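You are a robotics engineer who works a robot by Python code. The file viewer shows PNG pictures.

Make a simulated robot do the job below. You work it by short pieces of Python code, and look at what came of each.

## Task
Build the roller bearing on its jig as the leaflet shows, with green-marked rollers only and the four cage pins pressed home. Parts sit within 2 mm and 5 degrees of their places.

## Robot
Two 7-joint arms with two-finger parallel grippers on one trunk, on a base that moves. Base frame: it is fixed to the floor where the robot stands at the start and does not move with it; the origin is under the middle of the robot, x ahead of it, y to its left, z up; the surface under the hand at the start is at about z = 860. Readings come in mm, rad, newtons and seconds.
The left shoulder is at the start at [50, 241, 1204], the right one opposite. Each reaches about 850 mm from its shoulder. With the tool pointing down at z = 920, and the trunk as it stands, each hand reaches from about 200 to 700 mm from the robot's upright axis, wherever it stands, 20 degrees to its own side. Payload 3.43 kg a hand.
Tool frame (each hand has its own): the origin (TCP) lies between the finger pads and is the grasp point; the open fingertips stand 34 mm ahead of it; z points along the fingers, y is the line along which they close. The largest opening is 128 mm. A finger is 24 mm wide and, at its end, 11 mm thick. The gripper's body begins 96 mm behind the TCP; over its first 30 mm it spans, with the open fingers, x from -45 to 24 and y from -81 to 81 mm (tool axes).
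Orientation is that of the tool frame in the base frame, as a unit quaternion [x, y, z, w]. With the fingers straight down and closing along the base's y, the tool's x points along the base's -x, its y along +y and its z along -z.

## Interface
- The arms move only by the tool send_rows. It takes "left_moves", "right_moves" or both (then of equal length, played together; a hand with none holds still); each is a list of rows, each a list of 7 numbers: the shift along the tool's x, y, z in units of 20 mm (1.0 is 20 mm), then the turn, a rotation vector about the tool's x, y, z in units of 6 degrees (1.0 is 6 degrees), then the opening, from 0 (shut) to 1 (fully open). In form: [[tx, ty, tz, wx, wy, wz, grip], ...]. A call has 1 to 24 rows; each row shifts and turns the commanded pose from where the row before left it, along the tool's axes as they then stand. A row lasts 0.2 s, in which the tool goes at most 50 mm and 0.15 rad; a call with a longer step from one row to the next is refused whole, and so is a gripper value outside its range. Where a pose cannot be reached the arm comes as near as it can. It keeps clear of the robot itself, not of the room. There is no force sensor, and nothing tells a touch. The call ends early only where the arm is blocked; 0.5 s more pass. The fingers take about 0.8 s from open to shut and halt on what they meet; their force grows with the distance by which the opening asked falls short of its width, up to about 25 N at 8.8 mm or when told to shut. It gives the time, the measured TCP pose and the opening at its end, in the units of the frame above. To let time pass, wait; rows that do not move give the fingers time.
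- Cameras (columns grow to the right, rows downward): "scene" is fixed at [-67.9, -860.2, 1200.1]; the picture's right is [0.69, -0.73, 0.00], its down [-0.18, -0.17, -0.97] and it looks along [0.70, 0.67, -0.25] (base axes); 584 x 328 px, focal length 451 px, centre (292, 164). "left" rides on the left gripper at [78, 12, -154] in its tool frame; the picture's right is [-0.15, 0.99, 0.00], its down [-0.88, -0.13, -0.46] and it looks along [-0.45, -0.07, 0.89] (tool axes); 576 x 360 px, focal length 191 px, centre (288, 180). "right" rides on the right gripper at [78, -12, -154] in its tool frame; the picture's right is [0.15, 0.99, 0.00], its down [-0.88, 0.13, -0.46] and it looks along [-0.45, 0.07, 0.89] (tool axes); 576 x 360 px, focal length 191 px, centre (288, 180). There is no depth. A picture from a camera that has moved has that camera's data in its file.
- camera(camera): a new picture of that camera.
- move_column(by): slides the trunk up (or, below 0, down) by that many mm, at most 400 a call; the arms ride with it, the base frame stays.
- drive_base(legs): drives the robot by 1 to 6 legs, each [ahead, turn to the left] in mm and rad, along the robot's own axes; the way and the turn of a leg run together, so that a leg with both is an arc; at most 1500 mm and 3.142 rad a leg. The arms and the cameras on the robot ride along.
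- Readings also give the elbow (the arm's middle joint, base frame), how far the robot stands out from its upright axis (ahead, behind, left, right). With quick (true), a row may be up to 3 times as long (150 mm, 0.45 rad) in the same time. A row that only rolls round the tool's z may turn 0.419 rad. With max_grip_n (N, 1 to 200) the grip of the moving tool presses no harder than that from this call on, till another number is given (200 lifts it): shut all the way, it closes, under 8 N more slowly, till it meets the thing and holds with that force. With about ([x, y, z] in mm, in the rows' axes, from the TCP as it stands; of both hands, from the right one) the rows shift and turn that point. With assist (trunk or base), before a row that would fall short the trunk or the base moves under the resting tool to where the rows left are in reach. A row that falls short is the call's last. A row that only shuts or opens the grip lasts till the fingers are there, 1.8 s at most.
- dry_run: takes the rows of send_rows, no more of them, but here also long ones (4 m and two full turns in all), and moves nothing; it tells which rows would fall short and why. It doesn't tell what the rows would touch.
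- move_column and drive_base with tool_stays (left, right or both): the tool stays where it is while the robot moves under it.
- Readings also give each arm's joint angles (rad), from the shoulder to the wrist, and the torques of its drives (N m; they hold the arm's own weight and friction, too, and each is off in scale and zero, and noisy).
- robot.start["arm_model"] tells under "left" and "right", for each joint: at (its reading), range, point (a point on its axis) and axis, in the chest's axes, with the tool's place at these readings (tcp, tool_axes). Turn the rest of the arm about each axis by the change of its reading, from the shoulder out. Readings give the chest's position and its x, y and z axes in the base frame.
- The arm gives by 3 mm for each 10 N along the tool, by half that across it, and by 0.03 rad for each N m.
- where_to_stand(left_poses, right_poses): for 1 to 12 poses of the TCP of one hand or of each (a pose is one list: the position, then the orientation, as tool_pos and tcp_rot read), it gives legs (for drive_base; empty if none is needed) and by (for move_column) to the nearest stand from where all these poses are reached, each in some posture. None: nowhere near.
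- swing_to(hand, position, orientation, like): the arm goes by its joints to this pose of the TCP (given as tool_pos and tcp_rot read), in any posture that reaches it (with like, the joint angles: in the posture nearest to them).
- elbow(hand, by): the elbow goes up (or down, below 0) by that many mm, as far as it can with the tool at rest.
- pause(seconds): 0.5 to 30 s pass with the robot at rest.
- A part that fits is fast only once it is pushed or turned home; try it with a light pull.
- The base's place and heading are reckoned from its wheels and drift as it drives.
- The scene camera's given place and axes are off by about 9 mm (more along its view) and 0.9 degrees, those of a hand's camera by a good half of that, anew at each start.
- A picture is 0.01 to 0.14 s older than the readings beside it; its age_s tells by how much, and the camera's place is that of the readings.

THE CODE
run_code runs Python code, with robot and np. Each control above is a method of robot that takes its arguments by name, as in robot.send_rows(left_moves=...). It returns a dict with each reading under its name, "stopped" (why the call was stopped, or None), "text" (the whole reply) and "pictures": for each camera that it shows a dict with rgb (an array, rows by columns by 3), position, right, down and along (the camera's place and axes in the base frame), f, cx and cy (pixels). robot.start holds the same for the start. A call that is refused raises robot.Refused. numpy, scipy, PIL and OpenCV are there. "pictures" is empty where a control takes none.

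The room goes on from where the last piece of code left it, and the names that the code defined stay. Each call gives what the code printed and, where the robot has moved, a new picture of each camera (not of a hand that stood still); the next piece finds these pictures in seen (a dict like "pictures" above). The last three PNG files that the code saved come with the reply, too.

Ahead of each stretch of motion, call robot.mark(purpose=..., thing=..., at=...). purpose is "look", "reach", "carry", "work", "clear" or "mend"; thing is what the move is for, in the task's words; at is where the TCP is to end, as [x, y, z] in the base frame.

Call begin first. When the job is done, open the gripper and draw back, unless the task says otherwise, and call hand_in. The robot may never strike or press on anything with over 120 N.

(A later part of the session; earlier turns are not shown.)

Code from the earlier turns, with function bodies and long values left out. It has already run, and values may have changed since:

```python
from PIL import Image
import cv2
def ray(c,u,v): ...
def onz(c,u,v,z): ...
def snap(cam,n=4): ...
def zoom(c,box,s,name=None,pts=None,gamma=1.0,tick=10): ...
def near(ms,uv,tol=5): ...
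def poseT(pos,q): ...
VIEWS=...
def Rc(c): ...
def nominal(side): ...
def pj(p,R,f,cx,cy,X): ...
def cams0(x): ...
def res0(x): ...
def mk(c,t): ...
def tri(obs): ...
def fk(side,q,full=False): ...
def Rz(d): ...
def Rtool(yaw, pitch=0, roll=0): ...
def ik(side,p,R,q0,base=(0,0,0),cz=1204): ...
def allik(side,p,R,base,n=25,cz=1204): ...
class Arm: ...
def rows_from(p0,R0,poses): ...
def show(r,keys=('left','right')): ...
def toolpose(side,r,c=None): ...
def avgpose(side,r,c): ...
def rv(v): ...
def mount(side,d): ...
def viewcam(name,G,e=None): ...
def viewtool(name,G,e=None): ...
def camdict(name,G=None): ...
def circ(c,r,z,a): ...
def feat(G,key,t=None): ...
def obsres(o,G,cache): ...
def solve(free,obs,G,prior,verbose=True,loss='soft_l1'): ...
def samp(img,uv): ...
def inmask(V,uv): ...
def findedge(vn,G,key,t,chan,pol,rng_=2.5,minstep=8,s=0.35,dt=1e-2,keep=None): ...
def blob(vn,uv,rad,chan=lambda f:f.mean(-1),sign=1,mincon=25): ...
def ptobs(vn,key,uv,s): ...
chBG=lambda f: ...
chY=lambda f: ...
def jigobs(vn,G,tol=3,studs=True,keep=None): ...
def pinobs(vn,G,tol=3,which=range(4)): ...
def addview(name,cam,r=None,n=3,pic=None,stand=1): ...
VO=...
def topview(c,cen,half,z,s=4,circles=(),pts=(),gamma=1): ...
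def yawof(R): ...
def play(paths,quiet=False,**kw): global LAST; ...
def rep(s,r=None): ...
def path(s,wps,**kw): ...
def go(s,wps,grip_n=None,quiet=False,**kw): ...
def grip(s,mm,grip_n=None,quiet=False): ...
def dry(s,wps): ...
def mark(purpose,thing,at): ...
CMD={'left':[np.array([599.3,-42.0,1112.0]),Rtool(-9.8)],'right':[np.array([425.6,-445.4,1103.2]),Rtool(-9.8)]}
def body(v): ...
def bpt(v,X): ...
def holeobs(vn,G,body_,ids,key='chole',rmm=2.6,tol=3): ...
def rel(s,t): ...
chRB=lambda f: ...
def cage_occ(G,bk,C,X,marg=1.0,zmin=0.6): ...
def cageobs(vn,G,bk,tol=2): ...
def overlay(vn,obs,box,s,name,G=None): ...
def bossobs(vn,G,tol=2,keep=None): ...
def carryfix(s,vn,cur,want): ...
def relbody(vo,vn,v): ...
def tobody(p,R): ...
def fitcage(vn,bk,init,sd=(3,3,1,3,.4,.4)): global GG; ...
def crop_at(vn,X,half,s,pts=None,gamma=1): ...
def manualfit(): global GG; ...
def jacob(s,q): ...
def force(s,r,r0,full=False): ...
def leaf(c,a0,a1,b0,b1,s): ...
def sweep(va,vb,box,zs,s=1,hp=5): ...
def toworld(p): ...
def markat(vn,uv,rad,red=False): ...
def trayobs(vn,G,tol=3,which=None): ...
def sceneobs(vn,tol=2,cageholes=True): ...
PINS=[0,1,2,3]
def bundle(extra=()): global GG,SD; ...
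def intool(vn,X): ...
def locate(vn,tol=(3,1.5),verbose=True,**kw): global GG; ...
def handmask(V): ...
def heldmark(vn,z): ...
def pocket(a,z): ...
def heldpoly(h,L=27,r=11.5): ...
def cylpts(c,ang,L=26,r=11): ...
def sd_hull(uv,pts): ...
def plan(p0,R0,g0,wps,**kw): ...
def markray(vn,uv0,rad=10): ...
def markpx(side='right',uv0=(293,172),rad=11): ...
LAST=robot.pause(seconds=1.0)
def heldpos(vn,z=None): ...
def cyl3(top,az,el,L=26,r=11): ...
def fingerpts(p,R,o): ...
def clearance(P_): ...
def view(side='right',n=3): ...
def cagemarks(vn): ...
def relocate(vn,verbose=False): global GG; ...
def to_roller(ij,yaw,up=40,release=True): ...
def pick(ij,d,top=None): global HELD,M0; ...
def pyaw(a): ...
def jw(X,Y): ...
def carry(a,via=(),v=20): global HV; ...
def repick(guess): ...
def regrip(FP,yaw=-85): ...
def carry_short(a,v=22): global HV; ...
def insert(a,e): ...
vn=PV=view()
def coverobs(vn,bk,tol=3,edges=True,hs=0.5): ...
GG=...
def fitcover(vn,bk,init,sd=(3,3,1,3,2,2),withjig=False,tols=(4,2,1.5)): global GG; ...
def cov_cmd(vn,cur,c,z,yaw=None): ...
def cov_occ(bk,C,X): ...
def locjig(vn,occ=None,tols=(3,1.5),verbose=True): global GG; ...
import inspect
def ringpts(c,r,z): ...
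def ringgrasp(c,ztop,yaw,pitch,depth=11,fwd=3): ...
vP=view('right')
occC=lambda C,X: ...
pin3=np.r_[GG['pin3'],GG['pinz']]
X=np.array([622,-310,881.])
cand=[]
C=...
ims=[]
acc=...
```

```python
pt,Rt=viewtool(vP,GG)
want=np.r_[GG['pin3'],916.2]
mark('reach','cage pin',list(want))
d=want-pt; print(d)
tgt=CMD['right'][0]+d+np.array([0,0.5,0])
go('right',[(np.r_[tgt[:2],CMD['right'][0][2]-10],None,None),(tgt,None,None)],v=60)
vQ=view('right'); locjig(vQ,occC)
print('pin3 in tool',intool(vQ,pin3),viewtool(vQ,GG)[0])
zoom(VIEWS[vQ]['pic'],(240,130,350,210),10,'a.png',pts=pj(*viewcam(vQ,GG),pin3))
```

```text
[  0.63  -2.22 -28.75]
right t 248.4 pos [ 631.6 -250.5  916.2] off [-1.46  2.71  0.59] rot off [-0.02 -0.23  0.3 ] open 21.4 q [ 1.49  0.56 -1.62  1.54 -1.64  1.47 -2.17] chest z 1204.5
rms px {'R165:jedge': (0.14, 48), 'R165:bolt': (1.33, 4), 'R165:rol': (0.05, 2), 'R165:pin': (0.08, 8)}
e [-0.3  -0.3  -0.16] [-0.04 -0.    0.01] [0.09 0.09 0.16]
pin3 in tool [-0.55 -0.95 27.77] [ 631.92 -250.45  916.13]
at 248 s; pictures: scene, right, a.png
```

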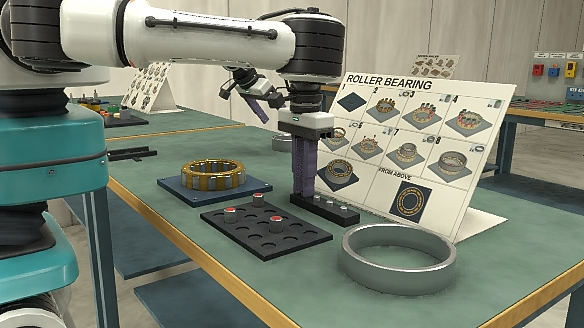

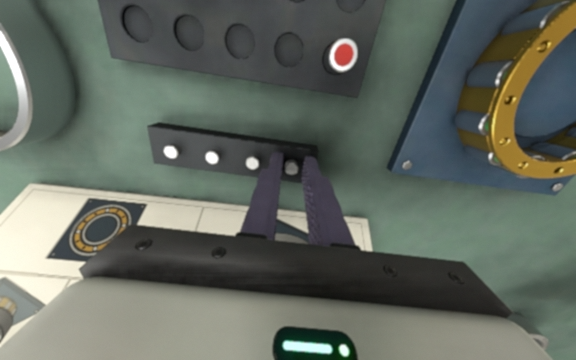

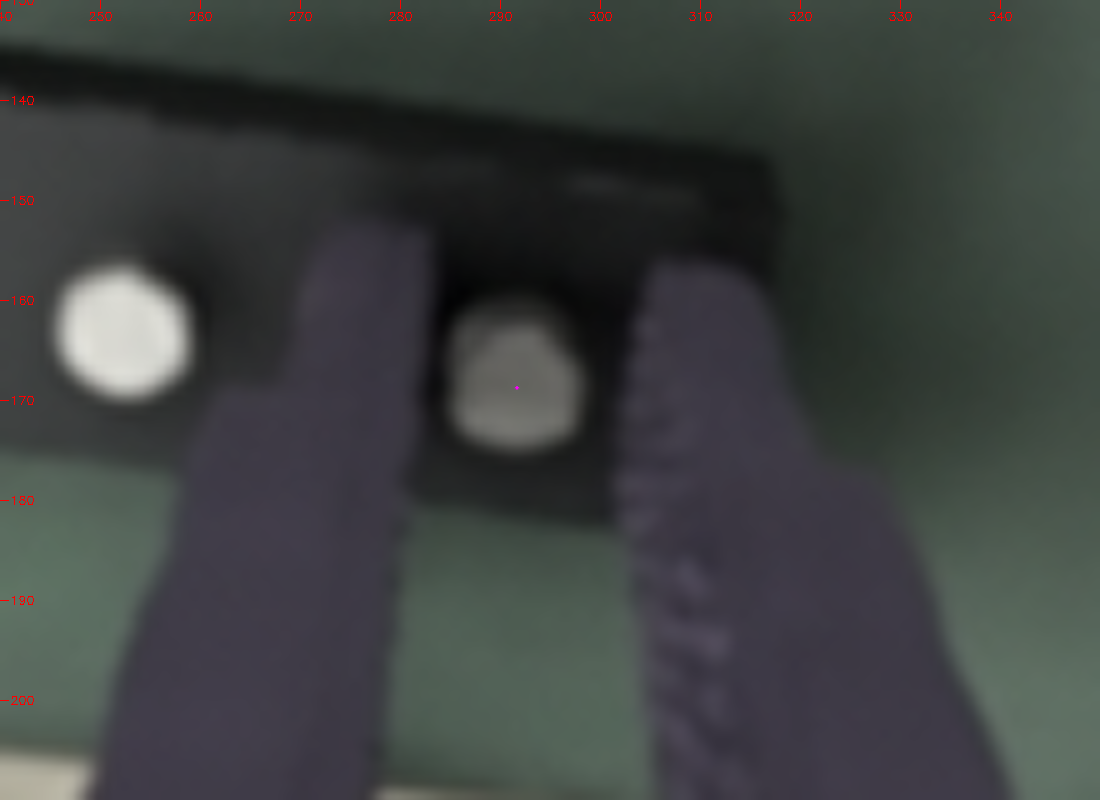

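```python
p=CMD['right'][0].copy(); Rr=CMD['right'][1]
p=p+Rr@np.array([0,-0.8,0])
play({'right':[(p,Rr,17/128)]},quiet=True)
grip('right',8)
REF=LAST
vG=view('right'); locjig(vG,occC)
mark('carry','cage pin',list(p+[0,0,26]))
go('right',[(p+[0,0,26],None,None)],v=40)
print(force('right',LAST,REF))
PINS.remove(3)
vH=view('right'); locjig(vH,occC)
a=zoom(VIEWS[vG]['pic'],(255,130,335,210),7,None,gamma=.7); b=zoom(VIEWS[vH]['pic'],(255,130,335,210),7,None,gamma=.7)
Image.fromarray(np.hstack([a,b])).save('a.png')
acc=np.mean([robot.camera(camera='scene')['pictures']['scene']['rgb'].astype(float) for i in range(4)],0).astype(np.uint8)
zoom(acc,(280,165,340,215),16,'b.png',gamma=.7,tick=5)
```

```text
right t 249.7 pos [ 630.4 -250.7  915.7] off [-2.53  3.29  0.09] rot off [-0.02 -0.23  0.3 ] open 12.0 q [ 1.49  0.57 -1.62  1.54 -1.64  1.47 -2.17] chest z 1204.5
rms px {'R166:jedge': (0.15, 47), 'R166:bolt': (1.35, 4), 'R166:rol': (0.07, 2), 'R166:pin': (0.08, 6)}
e [-0.02  0.09 -0.19] [-0.02 -0.   -0.03] [0.1  0.1  0.17]
right t 250.7 pos [ 631.5 -251.9  942.3] off [-1.43  2.09  0.69] rot off [-0.02 -0.23  0.3 ] open 12.0 q [ 1.51  0.57 -1.6   1.55 -1.62  1.5  -2.17] chest z 1213.9
[-1.29 -0.09 -0.13  0.01 -0.24  0.02]
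rms px {'R167:jedge': (0.19, 51), 'R167:bolt': (0.32, 2), 'R167:rol': (0.1, 2), 'R167:pin': (0.09, 6)}
e [-0.13 -0.23 -0.08] [-0.03 -0.01  0.01] [0.12 0.11 0.2 ]
at 251 s; pictures: scene, right, a.png, b.png
```

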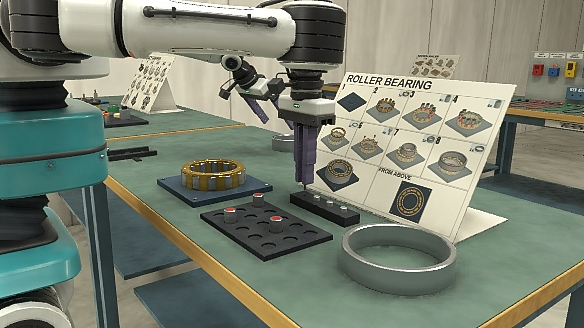

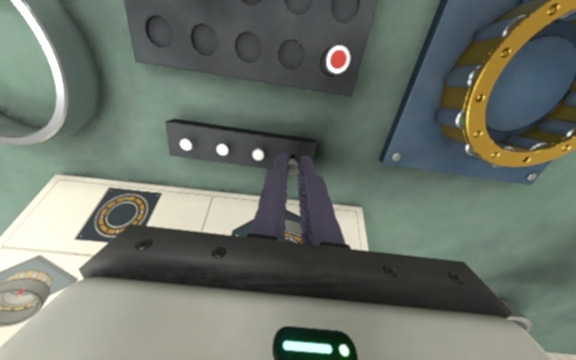

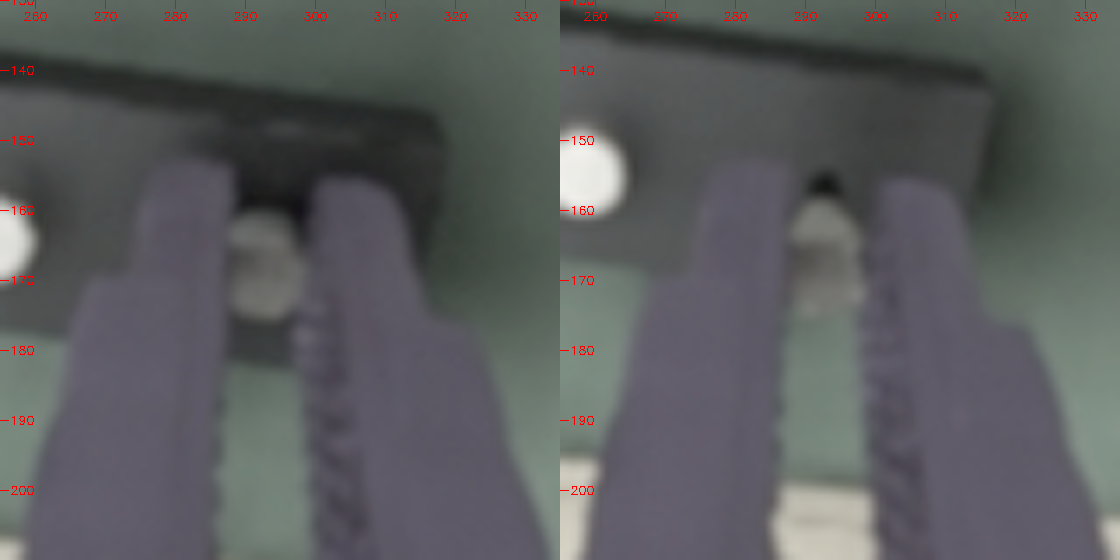

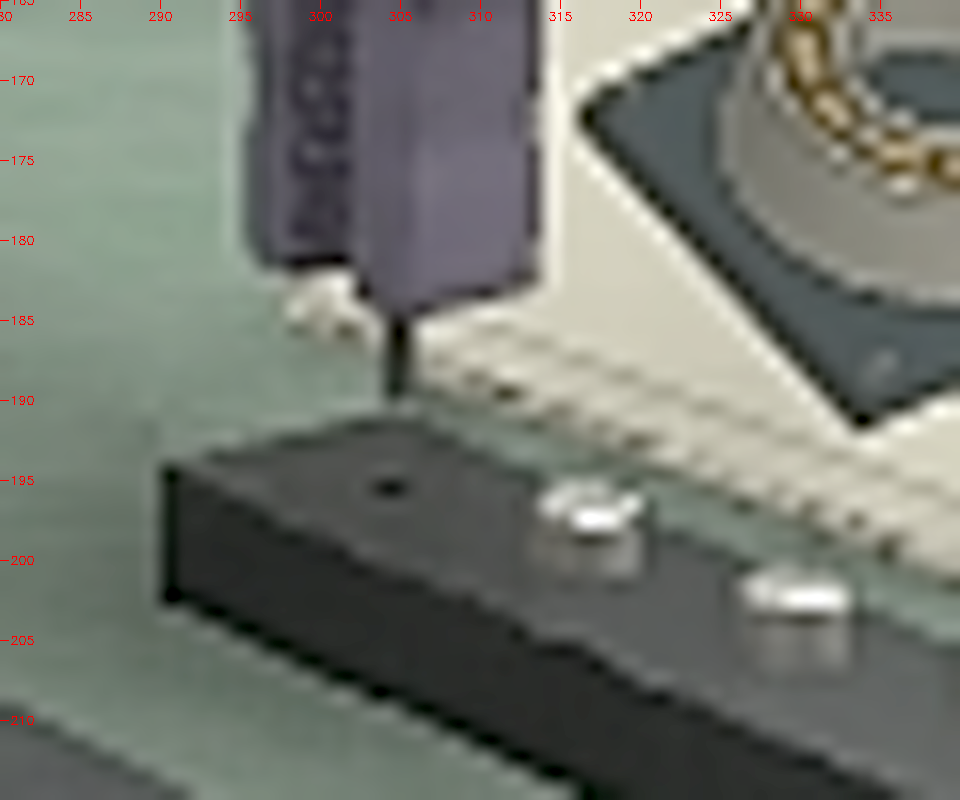

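```python
print('pin in tool at grasp',intool(vG,pin3))
C=viewcam('S27',GG)
sp=lambda u,v:ray(*C,np.array([u,v])) if False else None
for z in (880.2,890,892,894): print(z,pj(*C,np.r_[631.6,-252,z]))
def hole(k): 
    a=np.radians(GG['coverJ'][3]+90*k); return GG['coverJ'][:2]+64.0*np.array([np.cos(a),np.sin(a)])
print([np.round(hole(k),2) for k in range(4)])
def headprof(vn,z=27.4):
    p,R=viewtool(vn,GG); xs=np.arange(-14,16,.25); out=[]
    for y in(-1,0,1):
        uv=pj(*viewcam(vn,GG),np.c_[xs,np.full_like(xs,y),np.full_like(xs,z)]@R.T+p); out.append(samp(VIEWS[vn]['pic']['f32'],uv))
    return xs,np.mean(out,0)
import matplotlib; matplotlib.use('Agg')
```

```text
pin in tool at grasp [-1.11 -0.15 27.75]
880.2 [304.5  195.08]
890 [304.59 190.67]
892 [304.61 189.76]
894 [304.63 188.86]
[array([628.23, -21.52]), array([558.67,  36.38]), array([500.77, -33.18]), array([570.33, -91.08])]
Traceback (most recent call last):
  File "code105", line 13, in <module>
    import matplotlib; matplotlib.use('Agg')
    ^^^^^^^^^^^^^^^^^
ModuleNotFoundError: No module named 'matplotlib'
at 251 s; pictures: none, as the robot has not moved
```

```python
CT=912.5
TIP=np.array([-1.1,-0.05,50.7])
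def tipw(vn,tip=None):
    p,R=viewtool(vn,GG); return p+R@(TIP if tip is None else tip)
def pin_cmd(vn,h,zt): return CMD['right'][0]+np.r_[h,zt]-tipw(vn)
h=hole(1)
tgt=pin_cmd(vH,h,CT+3.5); p=CMD['right'][0].copy()
mark('carry','cage pin',list(np.r_[h,CT+35.5]))
wps=[(p+(tgt-p)*[.2,.2,0]+[0,0,33],None,None),(tgt+[0,0,9]+(p-tgt)*[.06,.06,0],None,None),(tgt,None,None)]
go('right',wps,v=170)
vA=view('right'); locjig(vA,occC)
print('tip',tipw(vA),'hole',h)
for vn in(vG,vH,vA):
    xs,pr=headprof(vn); print(vn,np.round(pr[::4].mean(1)).astype(int))
zoom(VIEWS[vA]['pic'],(255,130,335,210),12,'a.png',pts=pj(*viewcam(vA,GG),np.vstack([circ(h,3.2,911.75,np.arange(0,360,45.)),tipw(vA)])))
```

```text
Traceback (most recent call last):
  File "code106", line 10, in <module>
    go('right',wps,v=170)
    ~~^^^^^^^^^^^^^^^^^^^
Refused: row 5 steps farther than a row can; nothing moved
at 251 s; pictures: scene
```

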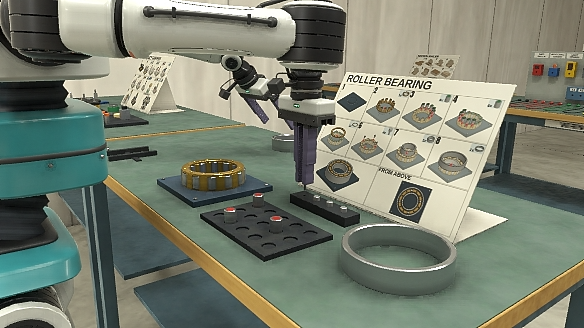

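```python
print(CMD['right'][0],p)
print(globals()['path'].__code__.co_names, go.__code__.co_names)
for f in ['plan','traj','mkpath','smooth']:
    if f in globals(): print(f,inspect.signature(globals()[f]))
for v in(170,100,40,30):
    P_=path('right',wps,v=v); pts=np.array([p]+[q[0] for q in P_]); print(v,len(P_),np.round(np.linalg.norm(np.diff(pts,axis=0),axis=1),1))
```

```text
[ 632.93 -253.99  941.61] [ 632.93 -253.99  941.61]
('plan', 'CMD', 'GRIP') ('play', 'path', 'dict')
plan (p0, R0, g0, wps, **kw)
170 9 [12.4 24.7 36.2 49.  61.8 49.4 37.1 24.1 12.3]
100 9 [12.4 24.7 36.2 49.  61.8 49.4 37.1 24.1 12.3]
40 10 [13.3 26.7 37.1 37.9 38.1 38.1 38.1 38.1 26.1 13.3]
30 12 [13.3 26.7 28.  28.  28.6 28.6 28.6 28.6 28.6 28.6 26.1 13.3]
at 251 s; pictures: none, as the robot has not moved
```

```python
go('right',wps,v=30)
vA=view('right'); locjig(vA,occC)
print('tip',tipw(vA),'hole',h)
for vn in(vG,vH,vA):
    xs,pr=headprof(vn); print(vn,np.round(pr[::4].mean(1)).astype(int))
zoom(VIEWS[vA]['pic'],(255,130,335,210),12,'a.png',pts=pj(*viewcam(vA,GG),np.vstack([circ(h,3.2,911.75,np.arange(0,360,45.)),tipw(vA)])))
```

```text
right t 253.6 pos [558.1  37.6 965.4] off [-1.03  2.67 -0.18] rot off [-0.02 -0.23  0.18] open 12.0 q [ 1.57 -0.13 -1.58  1.42 -1.58  1.56 -1.61] chest z 1204.5
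rms px {'R168:jedge': (0.22, 28), 'R168:bolt': (0.48, 6), 'R168:rol': (0.07, 2), 'R168:pin': (0.12, 4)}
e [-0.08 -1.37  0.15] [-0.01  0.04  0.02] [0.14 0.17 0.24]
tip [559.47  36.38 914.1 ] hole [558.67  36.38]
R166 [35 33 33 32 31 33 46 63 73 76 75 73 70 65 62 61 61 64 69 70 63 53 42 26 13 10 13 15 18 19]
R167 [85 83 81 79 78 77 79 84 84 82 80 78 74 68 64 62 61 63 69 79 86 87 81 69 54 34 20 21 27 33]
R168 [115 114 111 108 107 107 104  87  66  55  53  53  50  47  44  42  41  39  39  46  54  57  54  47  39  35  37  42  45  46]
at 254 s; pictures: scene, right, a.png
```

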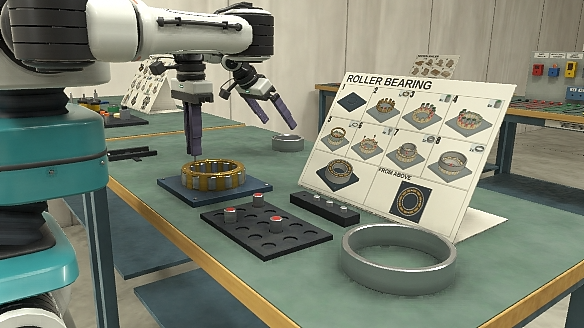

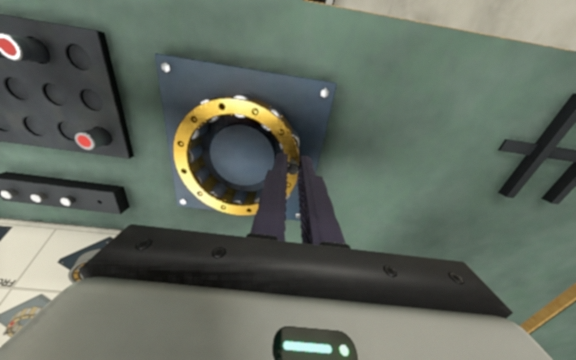

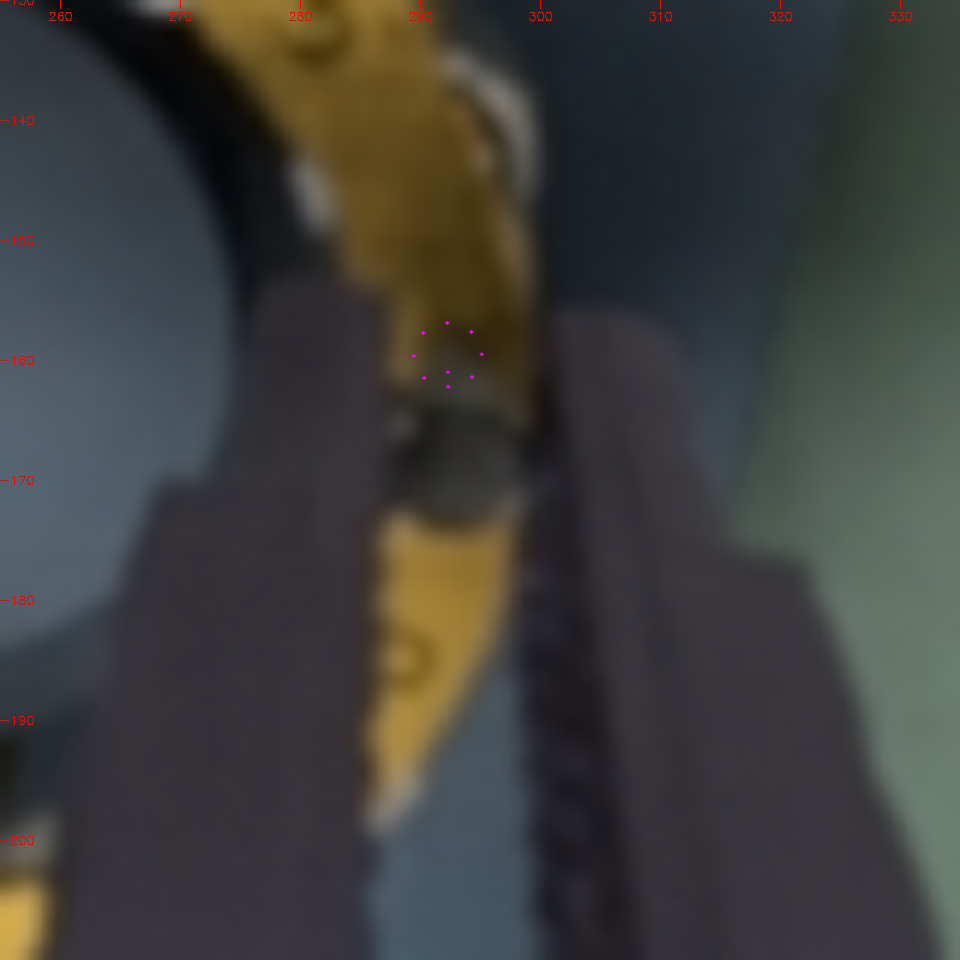

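```python
ob=fitcover(vA,'coverR',GG['coverJ'].copy(),sd=(1,1,.3,1,.3,.3),tols=(2,1.5))
print(len(ob),[o['key'] for o in ob])
overlay(vA,ob+VO[vA],(150,45,345,230),6,'a.png')
```

```text
rms px {'R168:vhole': (0.28, 16), 'R168:ring': (0.25, 64)}
coverR [564.8  -27.51 911.96   5.13   0.32  -0.09] [0.08 0.14 0.21 0.19 0.18 0.16] in tool [-16.89 -62.19  52.85] normal [-0.   -0.01 -1.  ]
10 [('vhole', 'coverR', 0), ('vhole', 'coverR', 5), ('vhole', 'coverR', 6), ('vhole', 'coverR', 7), ('vhole', 'coverR', 8), ('vhole', 'coverR', 9), ('vhole', 'coverR', 10), ('vhole', 'coverR', 11), ('ring', 'coverR', 'covring', 0, 0), ('ring', 'coverR', 'covring', 1, 0)]
at 254 s; pictures: a.png
```

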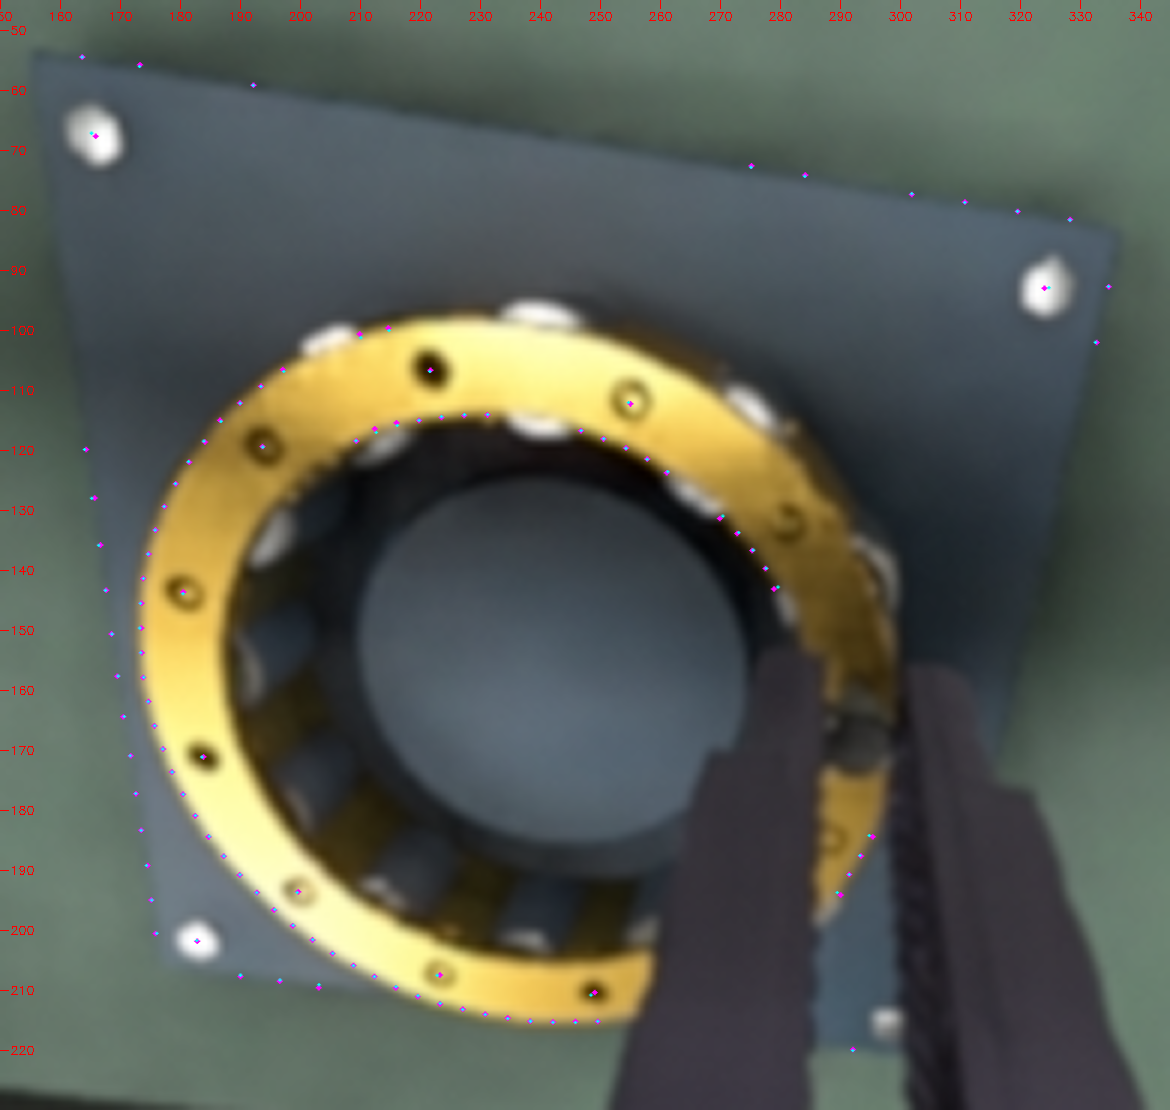

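```python
REF=LAST
p0=CMD['right'][0].copy()+[-0.5,-0.15,0]
def step(dz,v=6,side='right'):
    go(side,[(p0+[0,0,-dz],None,None)],v=v,quiet=True)
    f=force(side,LAST,REF); pos=np.array(LAST[side+'_tool_pos']) if side+'_tool_pos' in LAST else None
    print('dz',dz,'pos',np.round(pos,1) if pos is not None else None,'F',np.round(f[:3],1)); return f
print([k for k in LAST.keys()])
f=step(9,4)
vB=view('right'); locjig(vB,occC); print('tip',tipw(vB))
xs,pr=headprof(vB); print(np.round(pr[::4].mean(1)).astype(int))
```

```text
['stopped', 'text', 'clock', 'left_tool_pos', 'left_tcp_rot', 'left_opening', 'left_joint angles', 'left_joint torques', 'left_elbow', 'right_tool_pos', 'right_tcp_rot', 'right_opening', 'right_joint angles', 'right_joint torques', 'right_elbow', "right joints allow a turn about the tool's z of", 'trunk travel left (down, up)', 'robot x, y, heading', 'stands out', 'chest position', 'chest axes', 'pictures']
dz 9 pos [557.1  36.7 958.3] F [ 0.1 -0.8  2.8]
rms px {'R169:jedge': (0.21, 28), 'R169:bolt': (0.49, 6), 'R169:rol': (0.09, 2), 'R169:pin': (0.09, 4)}
e [-0.15 -0.54 -0.41] [0.01 0.05 0.03] [0.13 0.16 0.22]
tip [558.65  36.42 906.59]
[112 110 108 105 104 104  99  82  64  55  54  53  50  45  42  39  38  38  40  45  49  49  44  33  22  18  20  25  31  35]
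at 255 s; pictures: scene, right
```

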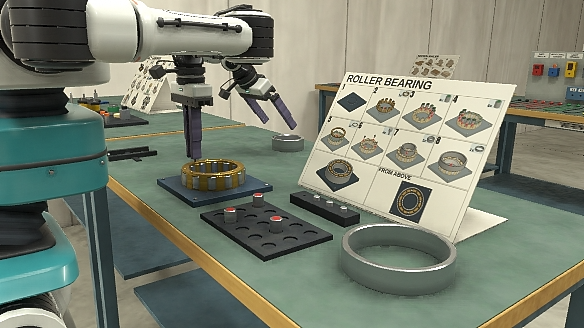

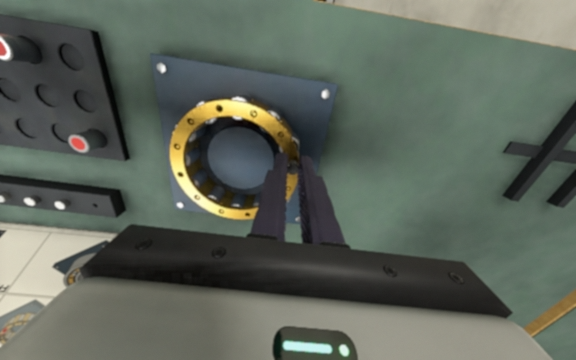

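```python
f=step(14,3)
vB=view('right'); locjig(vB,occC,verbose=False); print('tip',tipw(vB))
xs,pr=headprof(vB); print(np.round(pr[::4].mean(1)).astype(int))
zoom(VIEWS[vB]['pic'],(255,130,335,210),8,'a.png',gamma=.7)
```

```text
dz 14 pos [556.1  37.2 954.9] F [-1.  -1.   6.3]
tip [558.84  36.76 903.57]
[104 102 100  98  96  96  89  73  57  49  48  48  45  41  38  35  33  31  32  39  48  50  43  29  18  16  18  23  27  30]
at 255 s; pictures: scene, a.png
```

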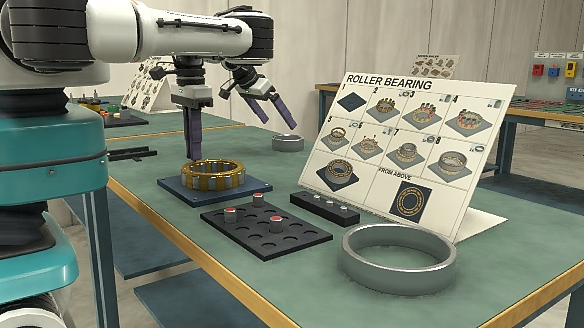

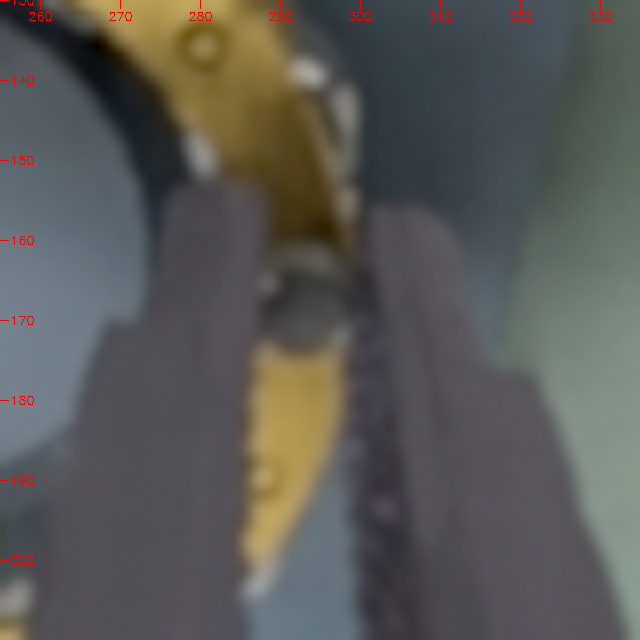

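```python
mark('work','cage pin',list(np.r_[h,948.2]))
Rr=CMD['right'][1]
play({'right':[(p0+[0,0,-14.5],Rr,0),(p0+[0,0,-16],Rr,0),(p0+[0,0,-18],Rr,0),(p0+[0,0,-20],Rr,0)]})
print(np.round(force('right',LAST,REF),1))
vB=view('right'); locjig(vB,occC,verbose=False); print('tip',tipw(vB))
xs,pr=headprof(vB); print(np.round(pr[::4].mean(1)).astype(int))
zoom(VIEWS[vB]['pic'],(255,130,335,210),8,'a.png',gamma=.7)
```

```text
right t 256.8 pos [556.8  36.4 952.2] off [-1.83  1.62  6.62] rot off [ 0.09 -0.35  0.3 ] open 11.6 q [ 1.54 -0.13 -1.6   1.41 -1.6   1.54 -1.61] chest z 1203.8
[ 0.  -1.  11.5  0.4 -0.1  0.1]
tip [558.79  36.9  901.11]
[101  98  96  93  93  94  88  71  53  45  44  44  42  37  35  31  28  26  26  30  35  34  27  18  13  14  18  24  28  30]
at 257 s; pictures: scene, a.png
```

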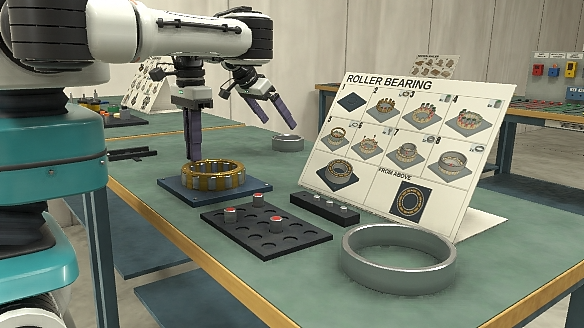

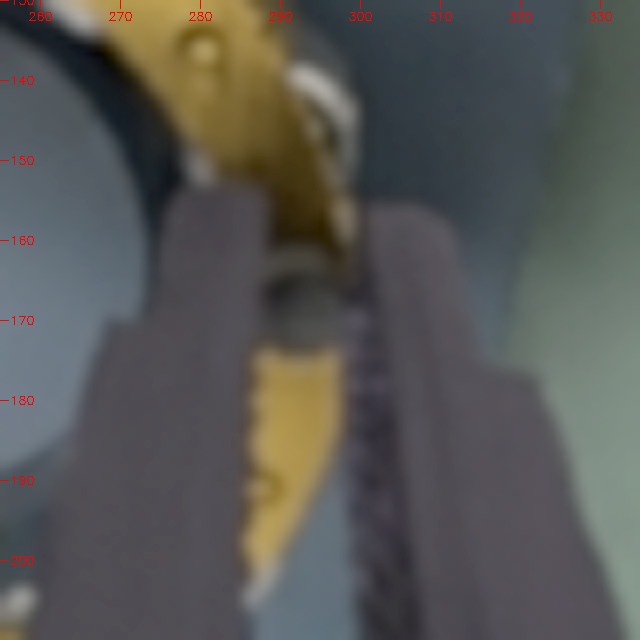

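```python
f=step(27,2.5)
vB=view('right'); locjig(vB,occC,verbose=False); print('tip',tipw(vB))
xs,pr=headprof(vB); print(np.round(pr[::4].mean(1)).astype(int))
zoom(VIEWS[vB]['pic'],(255,130,335,210),8,'a.png',gamma=.7)
```

```text
dz 27 pos [558.4  37.8 947.9] F [ 1.6  1.5 16. ]
tip [558.94  36.91 896.14]
[98 96 94 92 90 82 68 59 56 53 49 45 40 36 32 29 27 26 26 25 23 19 14 12 14 16 19 22 27 34]
at 258 s; pictures: scene, right, a.png
```

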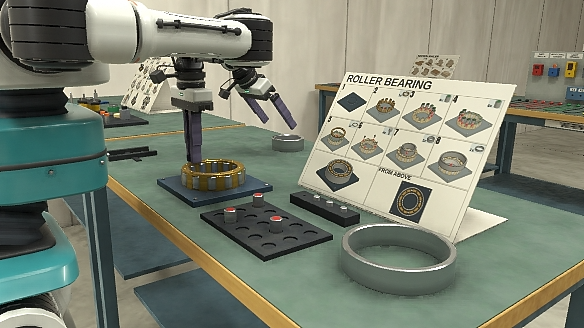

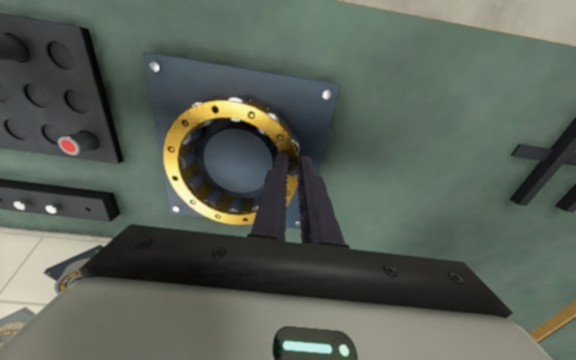

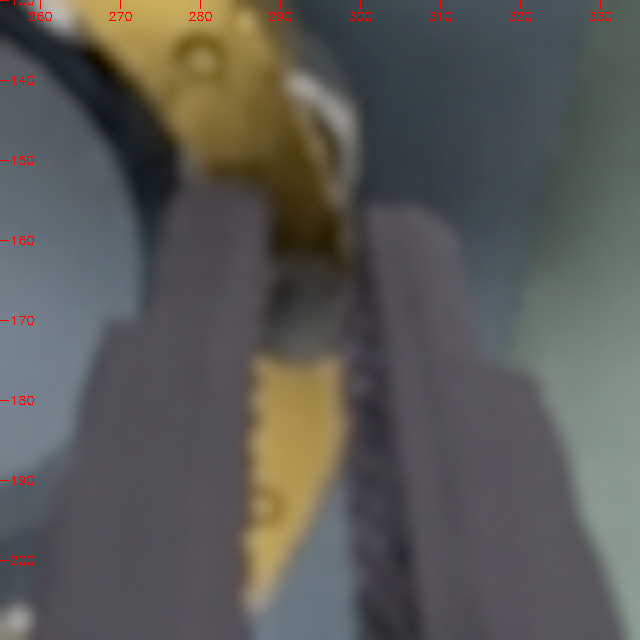

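```python
zc=lambda ztcp: p0[2]+(ztcp-964.8)   # command height for a true TCP height (from the hover picture)
P_=lambda z:np.r_[p0[:2],zc(z)]
mark('work','cage pin',list(np.r_[h,954.5]))
play({'right':[(P_(945),Rr,12/128),(P_(948),Rr,19/128),(P_(953),Rr,19/128),(P_(959),Rr,19/128),(P_(960.5),Rr,19/128)]})
vU=view('right'); locjig(vU,occC,verbose=False); print(viewtool(vU,GG)[0])
acc=np.mean([robot.camera(camera='scene')['pictures']['scene']['rgb'].astype(float) for i in range(4)],0).astype(np.uint8)
a=zoom(VIEWS[vU]['pic'],(255,130,335,210),8,None,gamma=.7,pts=pj(*viewcam(vU,GG),circ((558.9,36.5),6,920.5,np.arange(0,360,30.))))
b=zoom(acc,(175,140,215,180),16,None,gamma=.8,tick=5)
Image.fromarray(np.hstack([a,b])).save('a.png')
```

```text
right t 258.8 pos [559.1  35.6 960. ] off [ 0.47  0.82 -1.28] rot off [-0.02 -0.23  0.3 ] open 18.7 q [ 1.56 -0.12 -1.58  1.42 -1.58  1.56 -1.61] chest z 1204.0
[558.43  35.4  960.42]
at 259 s; pictures: scene, right, a.png
```

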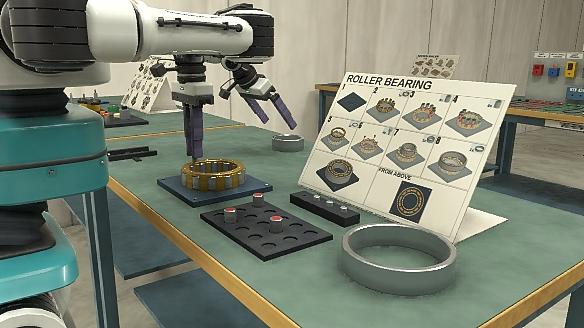

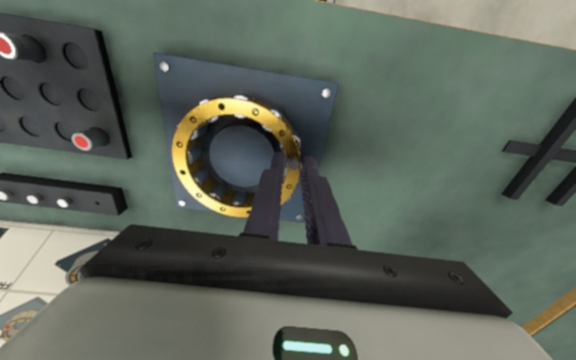

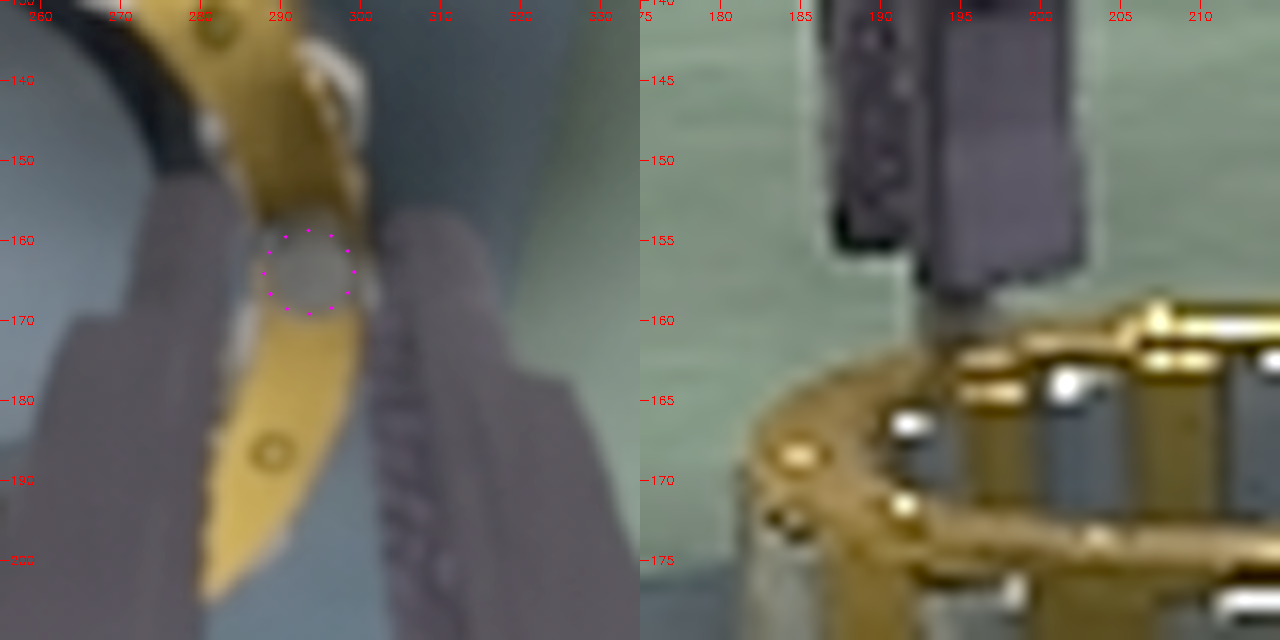

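```python
p0[:2]+=[0.6,0.3]
play({'right':[(P_(960.5),Rr,0)]},quiet=True)
REF=LAST
def pressto(z,v=3):
    go('right',[(P_(z),None,None)],v=v,quiet=True)
    vn=view('right'); locjig(vn,occC,verbose=False); p,R=viewtool(vn,GG)
    print('cmd',z,'true',np.round(p,2),'tip face z',round(p[2]-34,2),'read',LAST['right_tool_pos'],'F',np.round(force('right',LAST,REF)[:3],1),LAST['stopped']); return vn
for z in(953,945,939): vn=pressto(z)
```

```text
cmd 953 true [558.77  35.69 956.74] tip face z 922.74 read [559.0, 36.5, 957.0] F [-0.2  0.2  3.6] None
cmd 945 true [558.44  35.6  955.77] tip face z 921.77 read [557.8, 36.9, 955.5] F [-3.4 -2.9 20.2] None
cmd 939 true [558.46  35.69 955.77] tip face z 921.77 read [557.7, 36.9, 955.4] F [-3.5 -7.  31.8] None
at 262 s; pictures: scene, right
```

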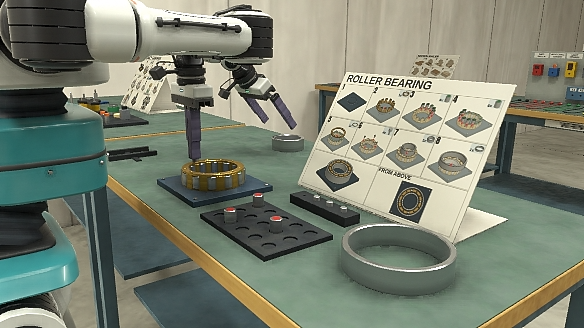

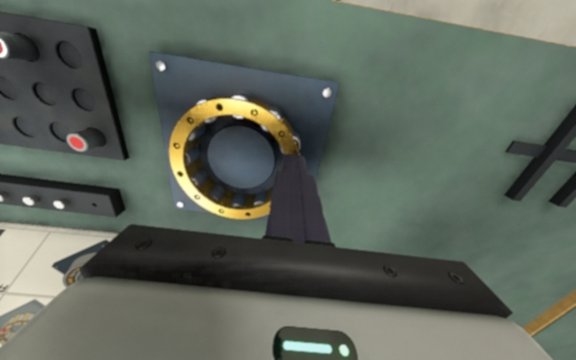

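```python
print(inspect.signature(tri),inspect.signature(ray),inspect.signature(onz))
# empty hole of the block in the views from the jig
for v in ['R168','R169','R170','R171',vU,vn]:
    C=viewcam(v,GG); uv=np.asarray(pj(*C,np.r_[GG['pin3'],880.2])).reshape(-1); q=blob(v,uv,3.5,sign=-1,mincon=8)
    if q is None: print(v,None); continue
    zs=np.arange(874,886,.05); e=[np.linalg.norm(np.asarray(pj(*C,np.r_[GG['pin3'],z])).reshape(-1)-q) for z in zs]
    uv2=np.asarray(pj(*C,np.r_[GG['pin2'],888.4])).reshape(-1); q2=blob(v,uv2,7,sign=1)
    zs2=np.arange(884,894,.05); e2=[np.linalg.norm(np.asarray(pj(*C,np.r_[GG['pin2'],z])).reshape(-1)-q2) for z in zs2]
    print(v,'hole z',zs[np.argmin(e)].round(2),round(min(e),2),'pin2 z',zs2[np.argmin(e2)].round(2),round(min(e2),2))
acc=np.mean([robot.camera(camera='scene')['pictures']['scene']['rgb'].astype(float) for i in range(6)],0).astype(np.uint8)
Cs=viewcam('S27',GG)
pts=np.vstack([np.r_[GG['pin%d'%i],z] for i in range(4) for z in(880.2,888.4)])
zoom(acc,(295,188,355,218),20,'a.png',gamma=.7,tick=5,pts=pj(*Cs,pts))
zoom(acc,(178,148,218,172),30,'b.png',gamma=.8,tick=5,pts=pj(*Cs,np.vstack([np.r_[h,z] for z in(912,921.8)])))
```

```text
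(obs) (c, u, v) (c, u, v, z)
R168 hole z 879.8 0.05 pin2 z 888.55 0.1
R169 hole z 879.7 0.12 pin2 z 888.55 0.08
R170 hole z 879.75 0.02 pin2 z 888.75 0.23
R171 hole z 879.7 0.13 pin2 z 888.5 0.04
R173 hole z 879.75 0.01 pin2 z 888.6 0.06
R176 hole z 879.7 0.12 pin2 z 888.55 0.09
at 262 s; pictures: a.png, b.png
```

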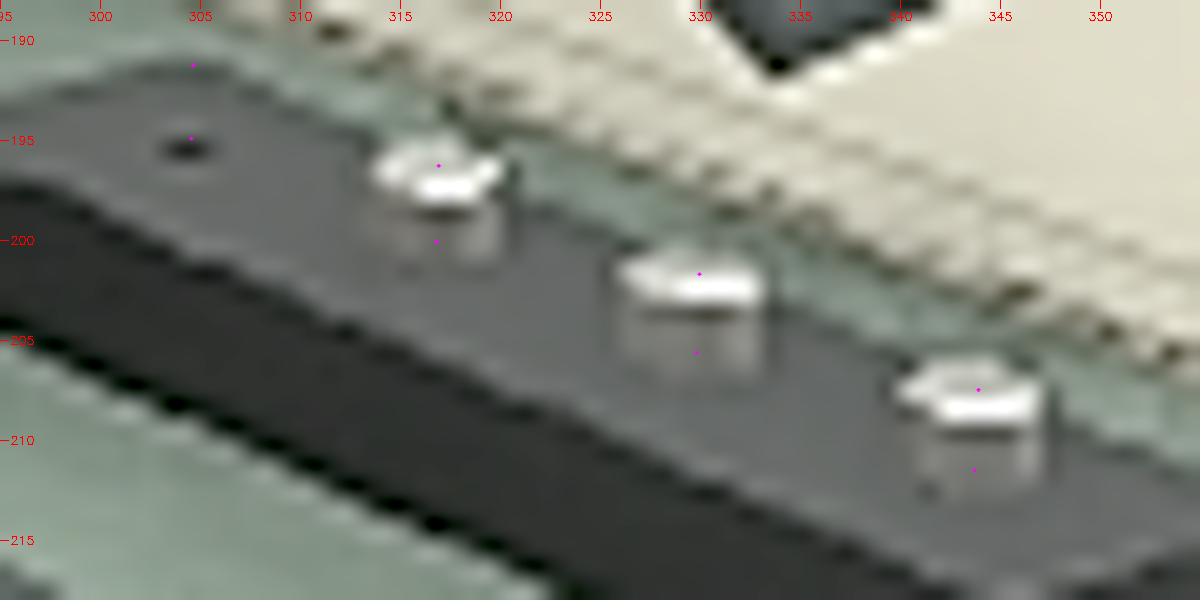

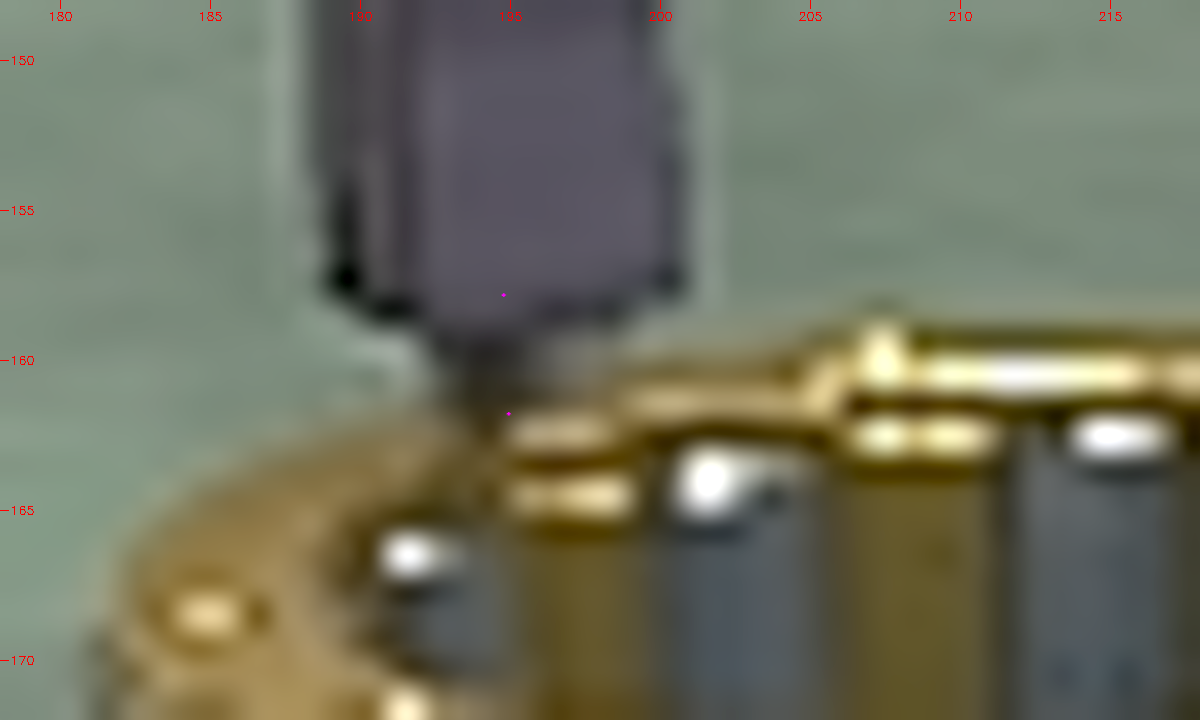

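```python
OFFP=np.array([-1.2,2.2,0.4])   # true minus commanded, at the pin block
R0=Rtool(-9.7)
def topin(i):
    p=CMD['right'][0].copy(); hv=np.r_[GG['pin%d'%i],929.]-OFFP
    mark('reach','cage pin',list(np.r_[GG['pin%d'%i],916.2]))
    up=np.r_[p[:2],962.]; d=hv-up; d[2]=0; L=np.linalg.norm(d)
    wps=[(up,None,0),(up+d*(12/L)+[0,0,9],None,4),(hv-d*(45/L)+[0,0,28],R0,22),(hv+[0,0,6],R0,22),(hv,R0,22)]
    go('right',wps,v=36)
    v=view('right'); locjig(v,occC)
    print('pin in tool',intool(v,np.r_[GG['pin%d'%i],GG['pinz']]))
    return v
vP=topin(2)
zoom(VIEWS[vP]['pic'],(380,20,576,220),5,'a.png',pts=pj(*viewcam(vP,GG),circ(hole(1),6,921.5,np.arange(0,360,45.))))
```

```text
right t 264.7 pos [ 624.3 -292.4  927.5] off [-2.74  0.74 -1.1 ] rot off [0.12 0.1  0.3 ] open 21.9 q [ 1.5   0.67 -1.59  1.56 -1.62  1.5  -2.25] chest z 1204.0
rms px {'R177:jedge': (0.14, 49), 'R177:bolt': (0.34, 2), 'R177:rol': (0.09, 2), 'R177:pin': (0.12, 6)}
e [0.36 0.94 0.32] [-0.01  0.01  0.02] [0.12 0.13 0.21]
pin in tool [-0.25  0.15 39.5 ]
at 265 s; pictures: scene, right, a.png
```

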